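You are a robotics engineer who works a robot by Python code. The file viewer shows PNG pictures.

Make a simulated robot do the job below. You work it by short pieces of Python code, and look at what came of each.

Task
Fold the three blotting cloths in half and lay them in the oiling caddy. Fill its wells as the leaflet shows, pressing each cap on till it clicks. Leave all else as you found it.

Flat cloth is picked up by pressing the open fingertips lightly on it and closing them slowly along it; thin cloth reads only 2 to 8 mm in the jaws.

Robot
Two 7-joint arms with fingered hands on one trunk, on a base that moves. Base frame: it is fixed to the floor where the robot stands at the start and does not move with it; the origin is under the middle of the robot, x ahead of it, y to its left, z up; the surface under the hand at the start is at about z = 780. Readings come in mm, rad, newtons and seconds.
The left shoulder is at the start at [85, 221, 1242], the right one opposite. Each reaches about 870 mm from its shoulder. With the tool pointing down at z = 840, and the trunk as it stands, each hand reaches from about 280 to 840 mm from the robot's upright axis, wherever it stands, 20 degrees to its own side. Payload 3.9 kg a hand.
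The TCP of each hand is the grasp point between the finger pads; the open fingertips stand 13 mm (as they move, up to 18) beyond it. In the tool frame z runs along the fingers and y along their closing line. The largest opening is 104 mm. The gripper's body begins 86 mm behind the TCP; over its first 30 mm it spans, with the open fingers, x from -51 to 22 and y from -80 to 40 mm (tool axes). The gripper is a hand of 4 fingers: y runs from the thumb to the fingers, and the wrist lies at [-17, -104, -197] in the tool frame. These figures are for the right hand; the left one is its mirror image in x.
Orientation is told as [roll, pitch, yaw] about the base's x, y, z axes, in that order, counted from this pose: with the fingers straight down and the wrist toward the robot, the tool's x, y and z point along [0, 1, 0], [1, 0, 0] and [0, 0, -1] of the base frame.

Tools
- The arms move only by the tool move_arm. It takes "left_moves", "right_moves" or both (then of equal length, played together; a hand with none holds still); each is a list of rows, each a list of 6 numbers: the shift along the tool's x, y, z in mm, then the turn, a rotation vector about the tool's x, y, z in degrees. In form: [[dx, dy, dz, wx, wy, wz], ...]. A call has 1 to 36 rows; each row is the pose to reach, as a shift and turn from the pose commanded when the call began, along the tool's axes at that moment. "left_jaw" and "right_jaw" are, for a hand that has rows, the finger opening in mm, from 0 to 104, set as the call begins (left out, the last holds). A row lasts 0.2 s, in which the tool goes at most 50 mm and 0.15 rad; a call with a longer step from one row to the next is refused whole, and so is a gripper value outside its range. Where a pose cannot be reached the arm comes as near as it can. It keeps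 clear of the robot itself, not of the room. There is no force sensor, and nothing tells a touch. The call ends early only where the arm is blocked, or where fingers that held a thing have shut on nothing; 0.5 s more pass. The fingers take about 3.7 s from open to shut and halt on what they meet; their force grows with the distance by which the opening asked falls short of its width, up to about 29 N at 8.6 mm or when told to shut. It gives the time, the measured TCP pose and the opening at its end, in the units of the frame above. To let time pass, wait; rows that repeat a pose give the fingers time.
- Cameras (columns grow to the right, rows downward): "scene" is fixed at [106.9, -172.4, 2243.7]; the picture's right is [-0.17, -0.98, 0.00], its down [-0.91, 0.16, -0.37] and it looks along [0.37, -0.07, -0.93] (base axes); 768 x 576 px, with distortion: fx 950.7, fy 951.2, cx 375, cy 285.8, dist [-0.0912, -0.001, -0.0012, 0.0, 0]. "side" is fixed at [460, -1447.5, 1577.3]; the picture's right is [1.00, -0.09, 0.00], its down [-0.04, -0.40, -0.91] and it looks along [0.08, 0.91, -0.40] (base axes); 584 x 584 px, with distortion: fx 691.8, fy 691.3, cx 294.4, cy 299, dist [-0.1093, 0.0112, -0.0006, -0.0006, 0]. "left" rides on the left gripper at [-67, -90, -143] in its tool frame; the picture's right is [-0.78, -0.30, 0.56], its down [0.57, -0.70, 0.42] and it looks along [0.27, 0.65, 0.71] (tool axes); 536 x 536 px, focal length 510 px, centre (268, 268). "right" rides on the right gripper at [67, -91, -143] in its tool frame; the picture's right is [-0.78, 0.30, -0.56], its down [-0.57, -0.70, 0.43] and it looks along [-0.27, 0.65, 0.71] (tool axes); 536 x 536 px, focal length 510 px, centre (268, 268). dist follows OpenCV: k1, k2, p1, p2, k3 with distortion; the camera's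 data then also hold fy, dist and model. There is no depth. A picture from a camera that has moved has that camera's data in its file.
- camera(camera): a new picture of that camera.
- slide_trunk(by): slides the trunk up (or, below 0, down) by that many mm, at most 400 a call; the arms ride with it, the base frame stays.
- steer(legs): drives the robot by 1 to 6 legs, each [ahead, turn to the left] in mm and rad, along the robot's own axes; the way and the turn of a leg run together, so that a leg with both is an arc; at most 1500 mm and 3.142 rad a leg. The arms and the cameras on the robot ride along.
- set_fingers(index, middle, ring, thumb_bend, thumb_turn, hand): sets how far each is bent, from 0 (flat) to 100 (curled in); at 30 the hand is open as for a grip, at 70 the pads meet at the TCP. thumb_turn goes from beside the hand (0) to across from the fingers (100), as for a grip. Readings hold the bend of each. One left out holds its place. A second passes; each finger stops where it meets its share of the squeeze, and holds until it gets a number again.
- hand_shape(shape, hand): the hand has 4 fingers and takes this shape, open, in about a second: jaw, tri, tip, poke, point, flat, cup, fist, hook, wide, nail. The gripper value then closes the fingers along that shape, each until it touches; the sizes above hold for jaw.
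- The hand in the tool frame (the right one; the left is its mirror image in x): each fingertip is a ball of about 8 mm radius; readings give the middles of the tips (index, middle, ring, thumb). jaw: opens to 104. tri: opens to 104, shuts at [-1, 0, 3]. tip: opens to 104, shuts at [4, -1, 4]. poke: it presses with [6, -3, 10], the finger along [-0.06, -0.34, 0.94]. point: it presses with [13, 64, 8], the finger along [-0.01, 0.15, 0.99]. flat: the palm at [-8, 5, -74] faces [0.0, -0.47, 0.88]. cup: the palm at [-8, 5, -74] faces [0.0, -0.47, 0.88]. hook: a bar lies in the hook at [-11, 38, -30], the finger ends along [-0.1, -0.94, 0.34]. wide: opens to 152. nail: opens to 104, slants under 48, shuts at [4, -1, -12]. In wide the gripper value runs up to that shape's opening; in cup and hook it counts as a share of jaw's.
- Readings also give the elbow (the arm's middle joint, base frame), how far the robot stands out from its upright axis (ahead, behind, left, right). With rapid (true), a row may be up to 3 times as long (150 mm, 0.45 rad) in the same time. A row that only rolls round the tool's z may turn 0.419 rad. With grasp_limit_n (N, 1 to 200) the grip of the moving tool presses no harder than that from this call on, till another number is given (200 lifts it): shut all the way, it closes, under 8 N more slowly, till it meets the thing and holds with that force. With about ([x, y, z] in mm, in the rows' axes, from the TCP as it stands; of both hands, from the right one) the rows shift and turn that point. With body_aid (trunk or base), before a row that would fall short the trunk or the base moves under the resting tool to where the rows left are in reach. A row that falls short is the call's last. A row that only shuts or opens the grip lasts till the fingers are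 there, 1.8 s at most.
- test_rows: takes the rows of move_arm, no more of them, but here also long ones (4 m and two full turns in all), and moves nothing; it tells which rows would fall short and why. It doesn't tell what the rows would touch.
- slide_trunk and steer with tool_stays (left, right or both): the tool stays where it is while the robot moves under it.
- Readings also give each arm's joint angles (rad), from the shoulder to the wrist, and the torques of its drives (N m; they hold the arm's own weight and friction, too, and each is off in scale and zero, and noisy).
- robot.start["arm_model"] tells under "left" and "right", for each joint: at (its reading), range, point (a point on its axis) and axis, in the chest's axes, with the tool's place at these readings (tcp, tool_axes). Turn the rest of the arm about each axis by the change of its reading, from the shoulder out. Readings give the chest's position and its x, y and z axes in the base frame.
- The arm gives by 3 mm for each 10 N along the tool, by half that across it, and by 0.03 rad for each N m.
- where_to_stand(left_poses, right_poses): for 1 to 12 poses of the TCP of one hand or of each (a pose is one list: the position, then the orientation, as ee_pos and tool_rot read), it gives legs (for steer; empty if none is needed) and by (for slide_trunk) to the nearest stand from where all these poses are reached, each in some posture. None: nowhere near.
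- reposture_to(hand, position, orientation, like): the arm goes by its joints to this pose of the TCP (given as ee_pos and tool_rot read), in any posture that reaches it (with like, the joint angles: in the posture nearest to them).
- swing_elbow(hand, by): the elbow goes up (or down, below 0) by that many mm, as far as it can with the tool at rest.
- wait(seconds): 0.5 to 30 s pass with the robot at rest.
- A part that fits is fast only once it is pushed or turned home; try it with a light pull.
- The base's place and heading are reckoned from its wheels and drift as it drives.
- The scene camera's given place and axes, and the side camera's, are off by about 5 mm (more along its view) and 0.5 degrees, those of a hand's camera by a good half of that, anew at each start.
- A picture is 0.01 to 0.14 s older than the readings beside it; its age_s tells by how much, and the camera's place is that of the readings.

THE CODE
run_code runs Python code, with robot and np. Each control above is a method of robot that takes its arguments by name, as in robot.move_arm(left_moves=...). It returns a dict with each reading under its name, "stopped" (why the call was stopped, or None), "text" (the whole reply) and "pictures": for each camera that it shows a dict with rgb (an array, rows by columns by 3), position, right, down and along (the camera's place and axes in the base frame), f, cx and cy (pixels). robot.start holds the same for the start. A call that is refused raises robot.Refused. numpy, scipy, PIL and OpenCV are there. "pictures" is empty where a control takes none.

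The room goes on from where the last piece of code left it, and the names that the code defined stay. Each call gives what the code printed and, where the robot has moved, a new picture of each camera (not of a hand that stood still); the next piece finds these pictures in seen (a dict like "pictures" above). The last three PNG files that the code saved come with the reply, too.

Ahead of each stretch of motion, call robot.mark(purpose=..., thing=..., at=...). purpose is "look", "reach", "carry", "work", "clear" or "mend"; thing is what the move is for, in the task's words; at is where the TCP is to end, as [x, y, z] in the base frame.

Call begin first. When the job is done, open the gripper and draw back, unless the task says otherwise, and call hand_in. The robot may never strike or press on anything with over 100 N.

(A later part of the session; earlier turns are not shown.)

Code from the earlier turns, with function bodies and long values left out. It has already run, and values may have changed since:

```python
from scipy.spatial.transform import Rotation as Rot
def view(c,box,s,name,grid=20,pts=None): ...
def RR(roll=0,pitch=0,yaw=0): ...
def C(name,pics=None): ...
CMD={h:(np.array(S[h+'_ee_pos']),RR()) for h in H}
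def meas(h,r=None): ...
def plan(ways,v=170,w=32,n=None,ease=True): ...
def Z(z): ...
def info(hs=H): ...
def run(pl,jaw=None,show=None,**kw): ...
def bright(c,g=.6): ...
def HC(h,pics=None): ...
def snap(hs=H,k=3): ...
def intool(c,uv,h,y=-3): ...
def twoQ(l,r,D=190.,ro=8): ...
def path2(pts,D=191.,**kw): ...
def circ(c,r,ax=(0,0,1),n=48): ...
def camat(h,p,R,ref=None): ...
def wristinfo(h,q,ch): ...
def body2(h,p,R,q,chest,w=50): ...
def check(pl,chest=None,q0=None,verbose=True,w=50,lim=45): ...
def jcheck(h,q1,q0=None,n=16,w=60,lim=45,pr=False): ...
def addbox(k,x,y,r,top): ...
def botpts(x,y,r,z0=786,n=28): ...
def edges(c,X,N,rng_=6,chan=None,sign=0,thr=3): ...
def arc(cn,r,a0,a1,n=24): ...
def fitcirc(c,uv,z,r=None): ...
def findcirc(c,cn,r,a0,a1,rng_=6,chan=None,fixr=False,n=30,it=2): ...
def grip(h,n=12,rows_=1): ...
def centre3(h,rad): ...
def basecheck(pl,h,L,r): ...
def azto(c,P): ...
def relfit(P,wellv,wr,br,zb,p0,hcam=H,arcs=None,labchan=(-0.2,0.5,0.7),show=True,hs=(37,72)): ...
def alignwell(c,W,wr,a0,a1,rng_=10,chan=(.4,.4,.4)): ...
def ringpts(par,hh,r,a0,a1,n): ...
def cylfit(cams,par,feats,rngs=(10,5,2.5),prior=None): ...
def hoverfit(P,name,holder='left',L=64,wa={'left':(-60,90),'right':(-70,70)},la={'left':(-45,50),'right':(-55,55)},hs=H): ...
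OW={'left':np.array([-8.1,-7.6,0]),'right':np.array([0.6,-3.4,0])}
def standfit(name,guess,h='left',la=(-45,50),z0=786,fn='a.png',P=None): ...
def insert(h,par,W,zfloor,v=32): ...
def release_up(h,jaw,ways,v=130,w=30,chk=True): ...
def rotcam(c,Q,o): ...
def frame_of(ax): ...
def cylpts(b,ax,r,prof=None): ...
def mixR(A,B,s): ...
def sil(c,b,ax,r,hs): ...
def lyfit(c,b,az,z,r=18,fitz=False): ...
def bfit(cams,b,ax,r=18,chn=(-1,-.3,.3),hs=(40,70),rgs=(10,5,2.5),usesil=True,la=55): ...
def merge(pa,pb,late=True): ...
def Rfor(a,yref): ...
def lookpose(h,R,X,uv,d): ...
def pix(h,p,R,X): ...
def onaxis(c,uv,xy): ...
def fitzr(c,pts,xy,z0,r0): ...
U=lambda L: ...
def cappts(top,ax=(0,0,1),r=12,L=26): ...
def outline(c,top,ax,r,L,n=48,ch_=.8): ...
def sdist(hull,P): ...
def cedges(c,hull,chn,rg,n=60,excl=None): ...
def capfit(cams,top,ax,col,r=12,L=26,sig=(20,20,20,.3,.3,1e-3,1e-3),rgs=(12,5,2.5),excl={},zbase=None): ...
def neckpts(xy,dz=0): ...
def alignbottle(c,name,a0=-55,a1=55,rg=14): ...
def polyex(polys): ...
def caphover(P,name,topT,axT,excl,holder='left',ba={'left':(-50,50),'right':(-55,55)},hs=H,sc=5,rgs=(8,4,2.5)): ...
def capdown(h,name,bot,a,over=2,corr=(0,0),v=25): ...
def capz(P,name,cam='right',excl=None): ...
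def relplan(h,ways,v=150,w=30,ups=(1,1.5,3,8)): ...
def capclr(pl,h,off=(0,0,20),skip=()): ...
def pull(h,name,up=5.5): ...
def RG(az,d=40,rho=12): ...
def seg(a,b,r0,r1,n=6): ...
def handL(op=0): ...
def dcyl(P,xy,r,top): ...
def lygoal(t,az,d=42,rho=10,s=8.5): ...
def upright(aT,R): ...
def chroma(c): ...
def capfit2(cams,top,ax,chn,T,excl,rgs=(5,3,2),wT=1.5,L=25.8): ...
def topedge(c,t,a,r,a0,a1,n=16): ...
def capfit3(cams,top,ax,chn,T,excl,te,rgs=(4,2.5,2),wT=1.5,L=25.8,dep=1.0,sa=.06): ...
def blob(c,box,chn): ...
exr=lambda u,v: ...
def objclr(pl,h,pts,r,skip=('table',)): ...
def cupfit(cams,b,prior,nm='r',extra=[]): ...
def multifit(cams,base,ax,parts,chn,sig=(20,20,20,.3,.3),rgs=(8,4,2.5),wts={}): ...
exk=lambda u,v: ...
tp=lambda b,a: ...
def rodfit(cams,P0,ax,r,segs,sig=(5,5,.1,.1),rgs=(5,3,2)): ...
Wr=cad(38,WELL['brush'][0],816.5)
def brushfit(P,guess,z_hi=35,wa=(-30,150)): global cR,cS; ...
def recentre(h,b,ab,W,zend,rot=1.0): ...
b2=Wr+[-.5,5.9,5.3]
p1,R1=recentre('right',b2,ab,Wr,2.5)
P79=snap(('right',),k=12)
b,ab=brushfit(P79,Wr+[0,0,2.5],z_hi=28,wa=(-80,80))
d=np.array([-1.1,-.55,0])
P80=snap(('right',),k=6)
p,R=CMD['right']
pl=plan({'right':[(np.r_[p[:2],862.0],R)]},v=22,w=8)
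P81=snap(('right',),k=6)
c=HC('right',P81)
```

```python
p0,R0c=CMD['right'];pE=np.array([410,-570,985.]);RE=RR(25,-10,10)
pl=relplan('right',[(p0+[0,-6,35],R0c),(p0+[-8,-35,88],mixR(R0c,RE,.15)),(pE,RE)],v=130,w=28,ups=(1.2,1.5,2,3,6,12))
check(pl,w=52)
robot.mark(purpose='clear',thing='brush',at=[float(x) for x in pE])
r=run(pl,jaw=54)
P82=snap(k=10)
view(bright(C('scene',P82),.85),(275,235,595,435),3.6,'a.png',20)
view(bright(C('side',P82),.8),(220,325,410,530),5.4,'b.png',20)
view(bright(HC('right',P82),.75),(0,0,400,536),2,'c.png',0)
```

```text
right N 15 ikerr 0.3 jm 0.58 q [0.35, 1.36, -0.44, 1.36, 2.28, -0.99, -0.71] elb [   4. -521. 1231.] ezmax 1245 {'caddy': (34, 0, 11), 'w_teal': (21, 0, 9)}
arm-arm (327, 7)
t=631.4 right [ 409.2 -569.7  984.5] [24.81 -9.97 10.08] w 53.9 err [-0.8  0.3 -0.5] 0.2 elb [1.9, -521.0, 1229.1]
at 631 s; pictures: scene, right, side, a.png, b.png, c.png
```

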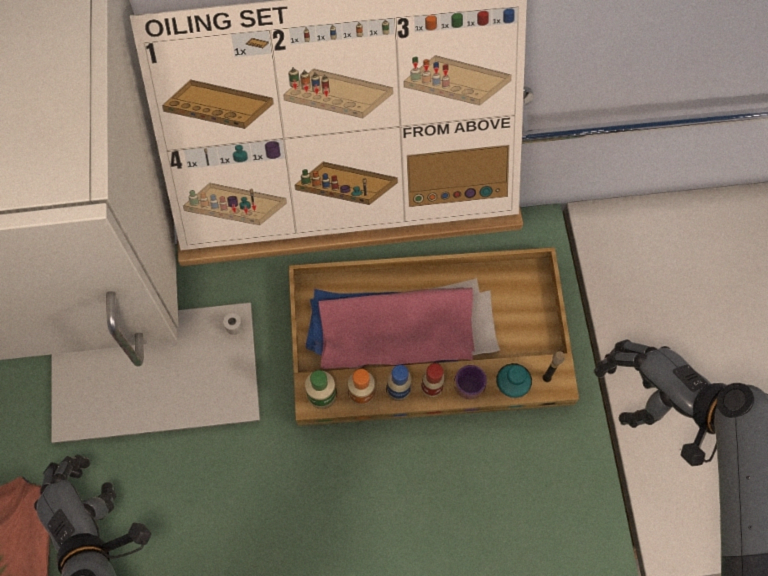

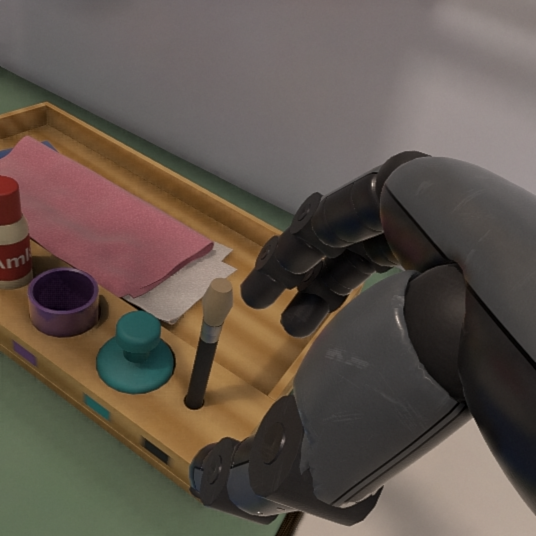

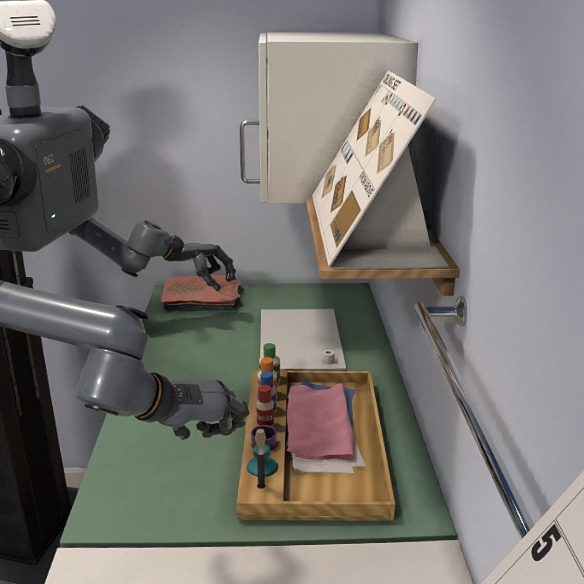

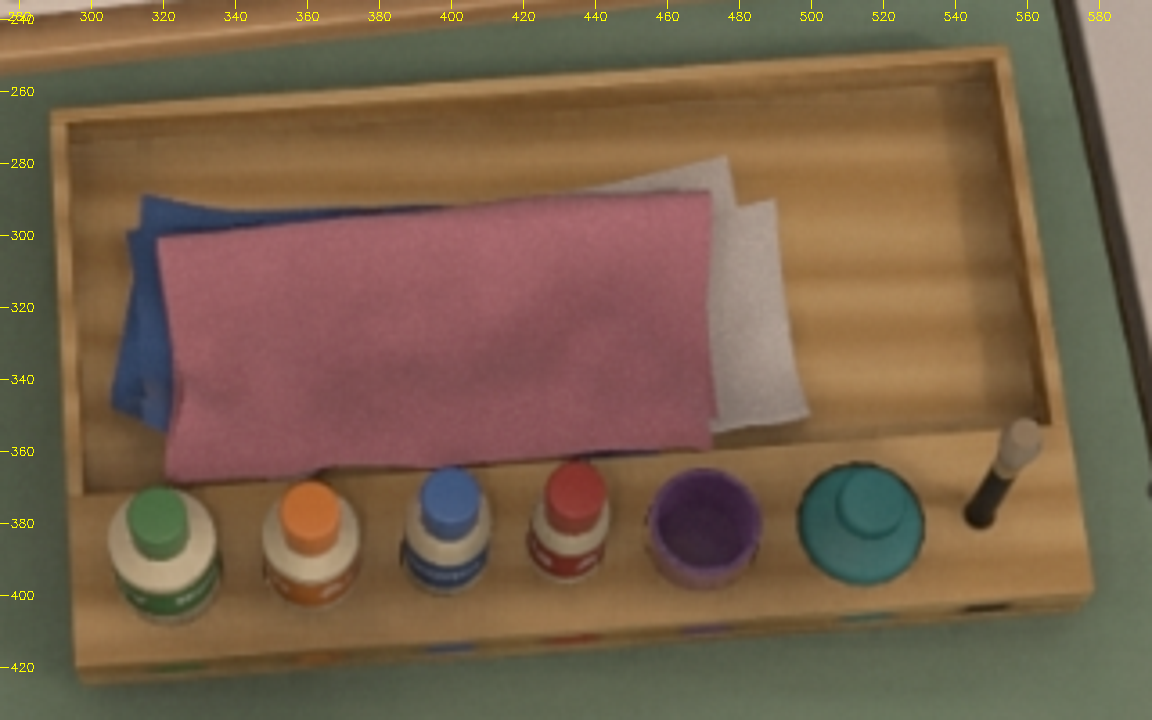

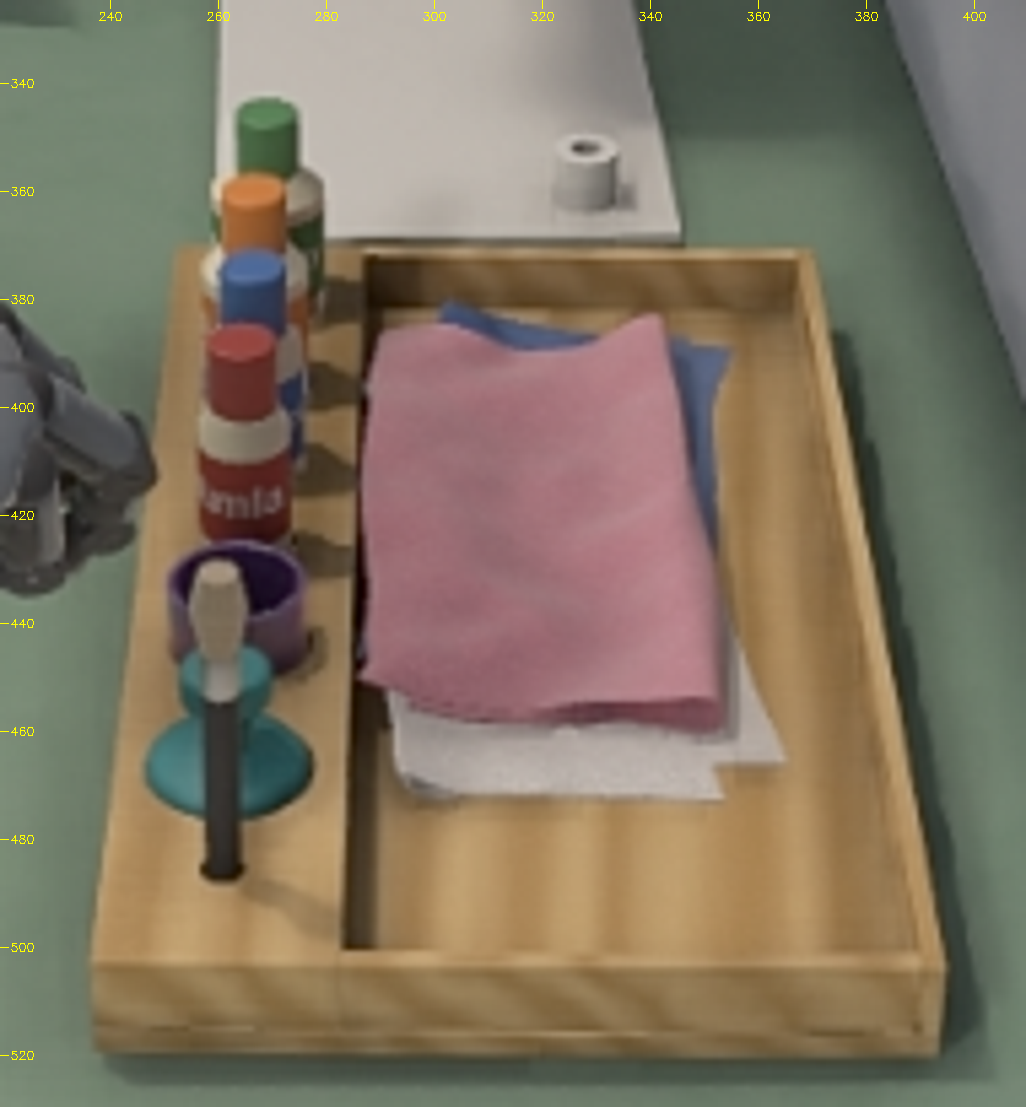

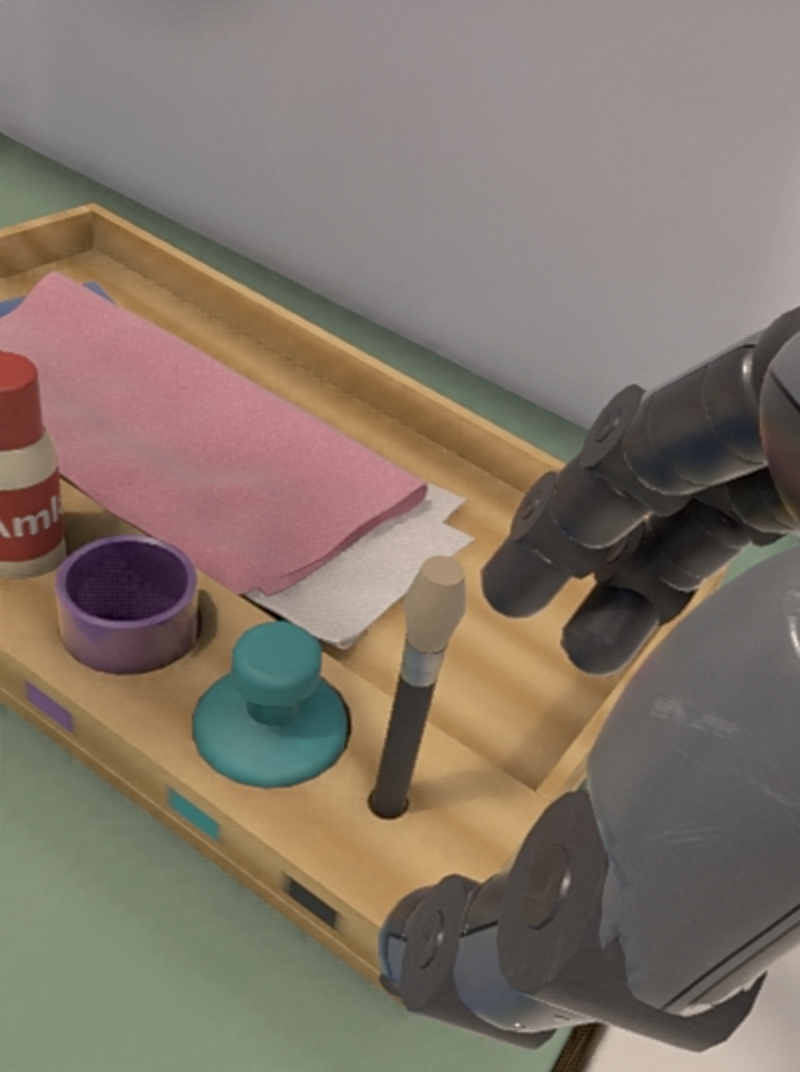

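```python
from PIL import Image
r1 = robot.camera(camera="scene"); r2 = robot.camera(camera="side")
a = r1["pictures"]["scene"]["rgb"]; b = r2["pictures"]["side"]["rgb"]
Image.fromarray(np.asarray(a).astype(np.uint8)).resize((1536,1152), Image.LANCZOS).save("final_scene.png")
Image.fromarray(np.asarray(b).astype(np.uint8)).resize((1168,1168), Image.LANCZOS).save("final_side.png")
print(r1["text"][:800])
```

```text
taken
at 631 s; pictures: final_scene.png, final_side.png
```

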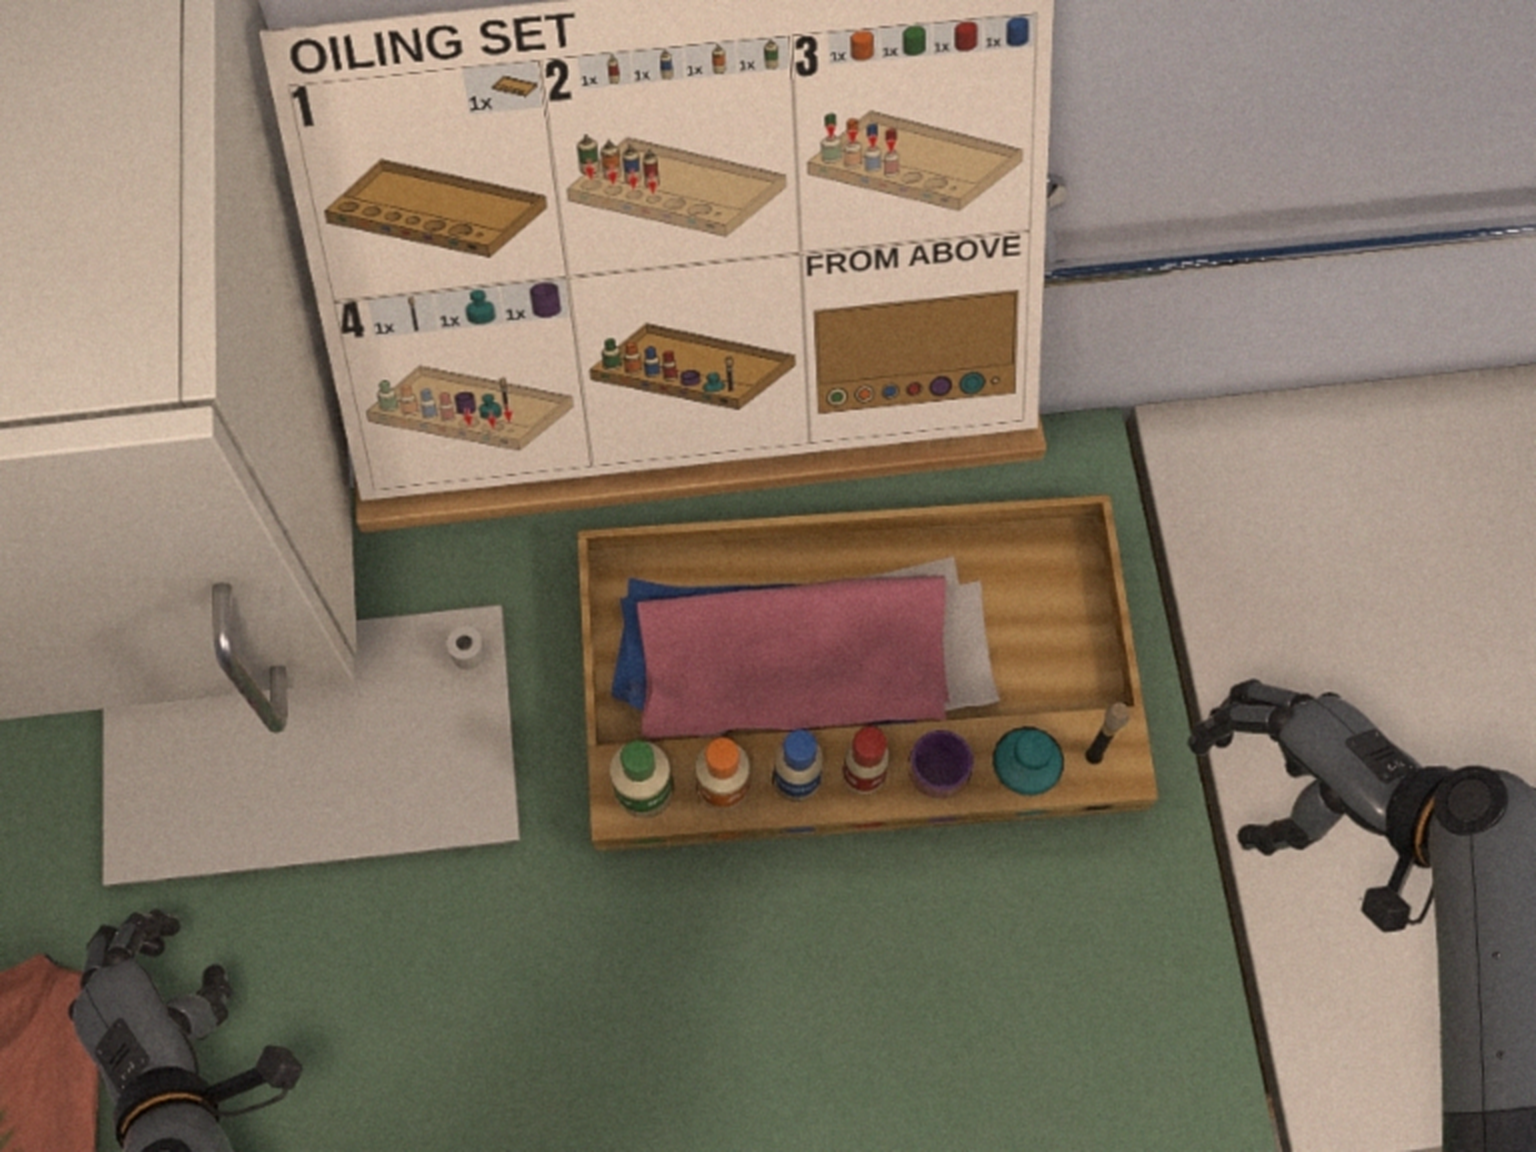

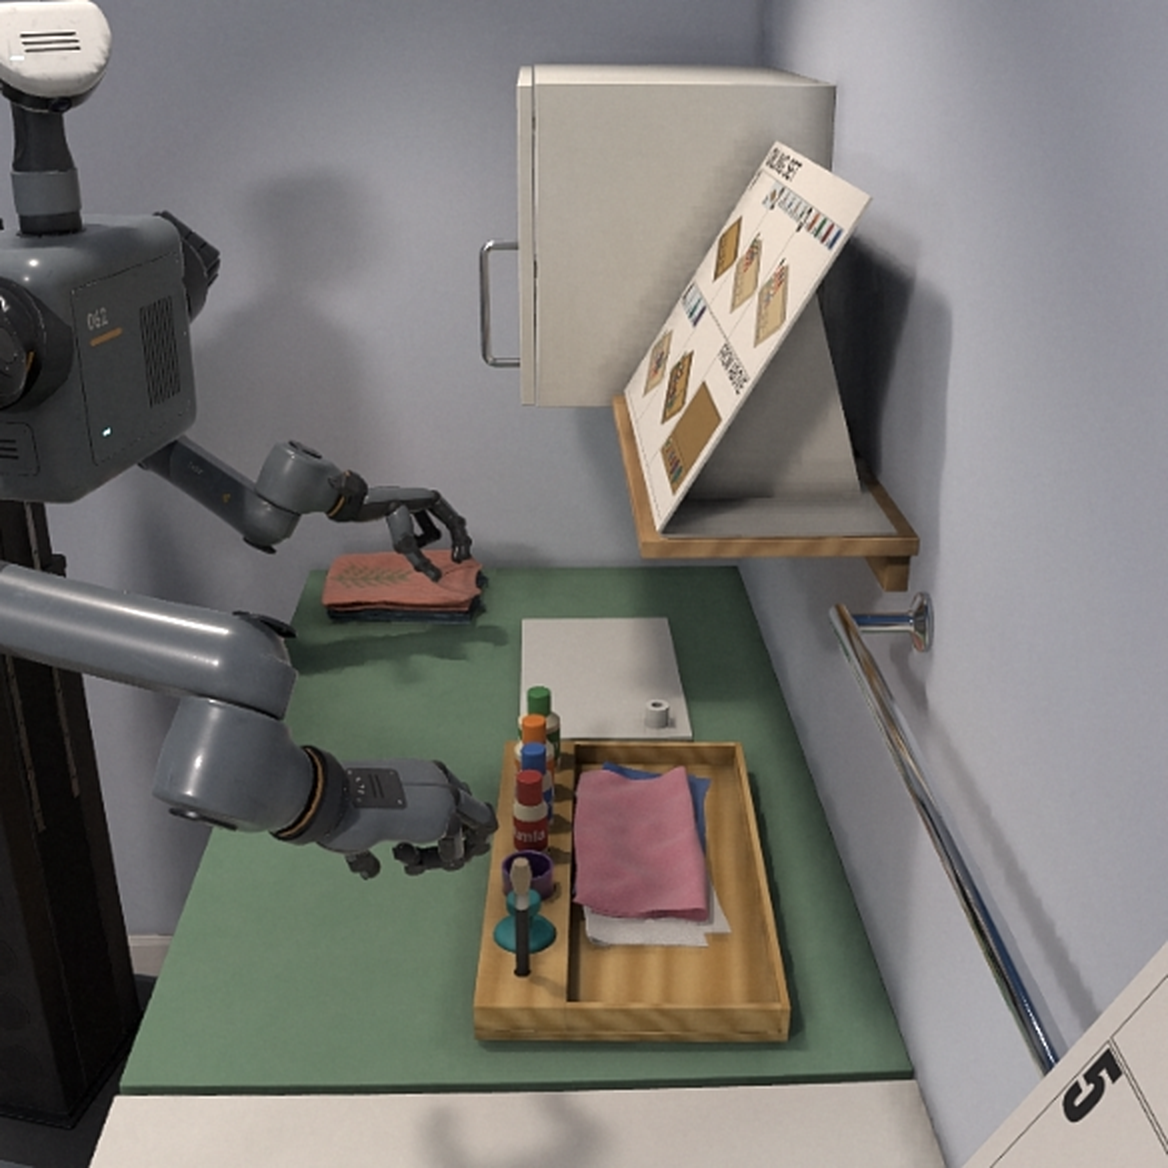

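Request:
hand_in()

```text
Handed in.
```

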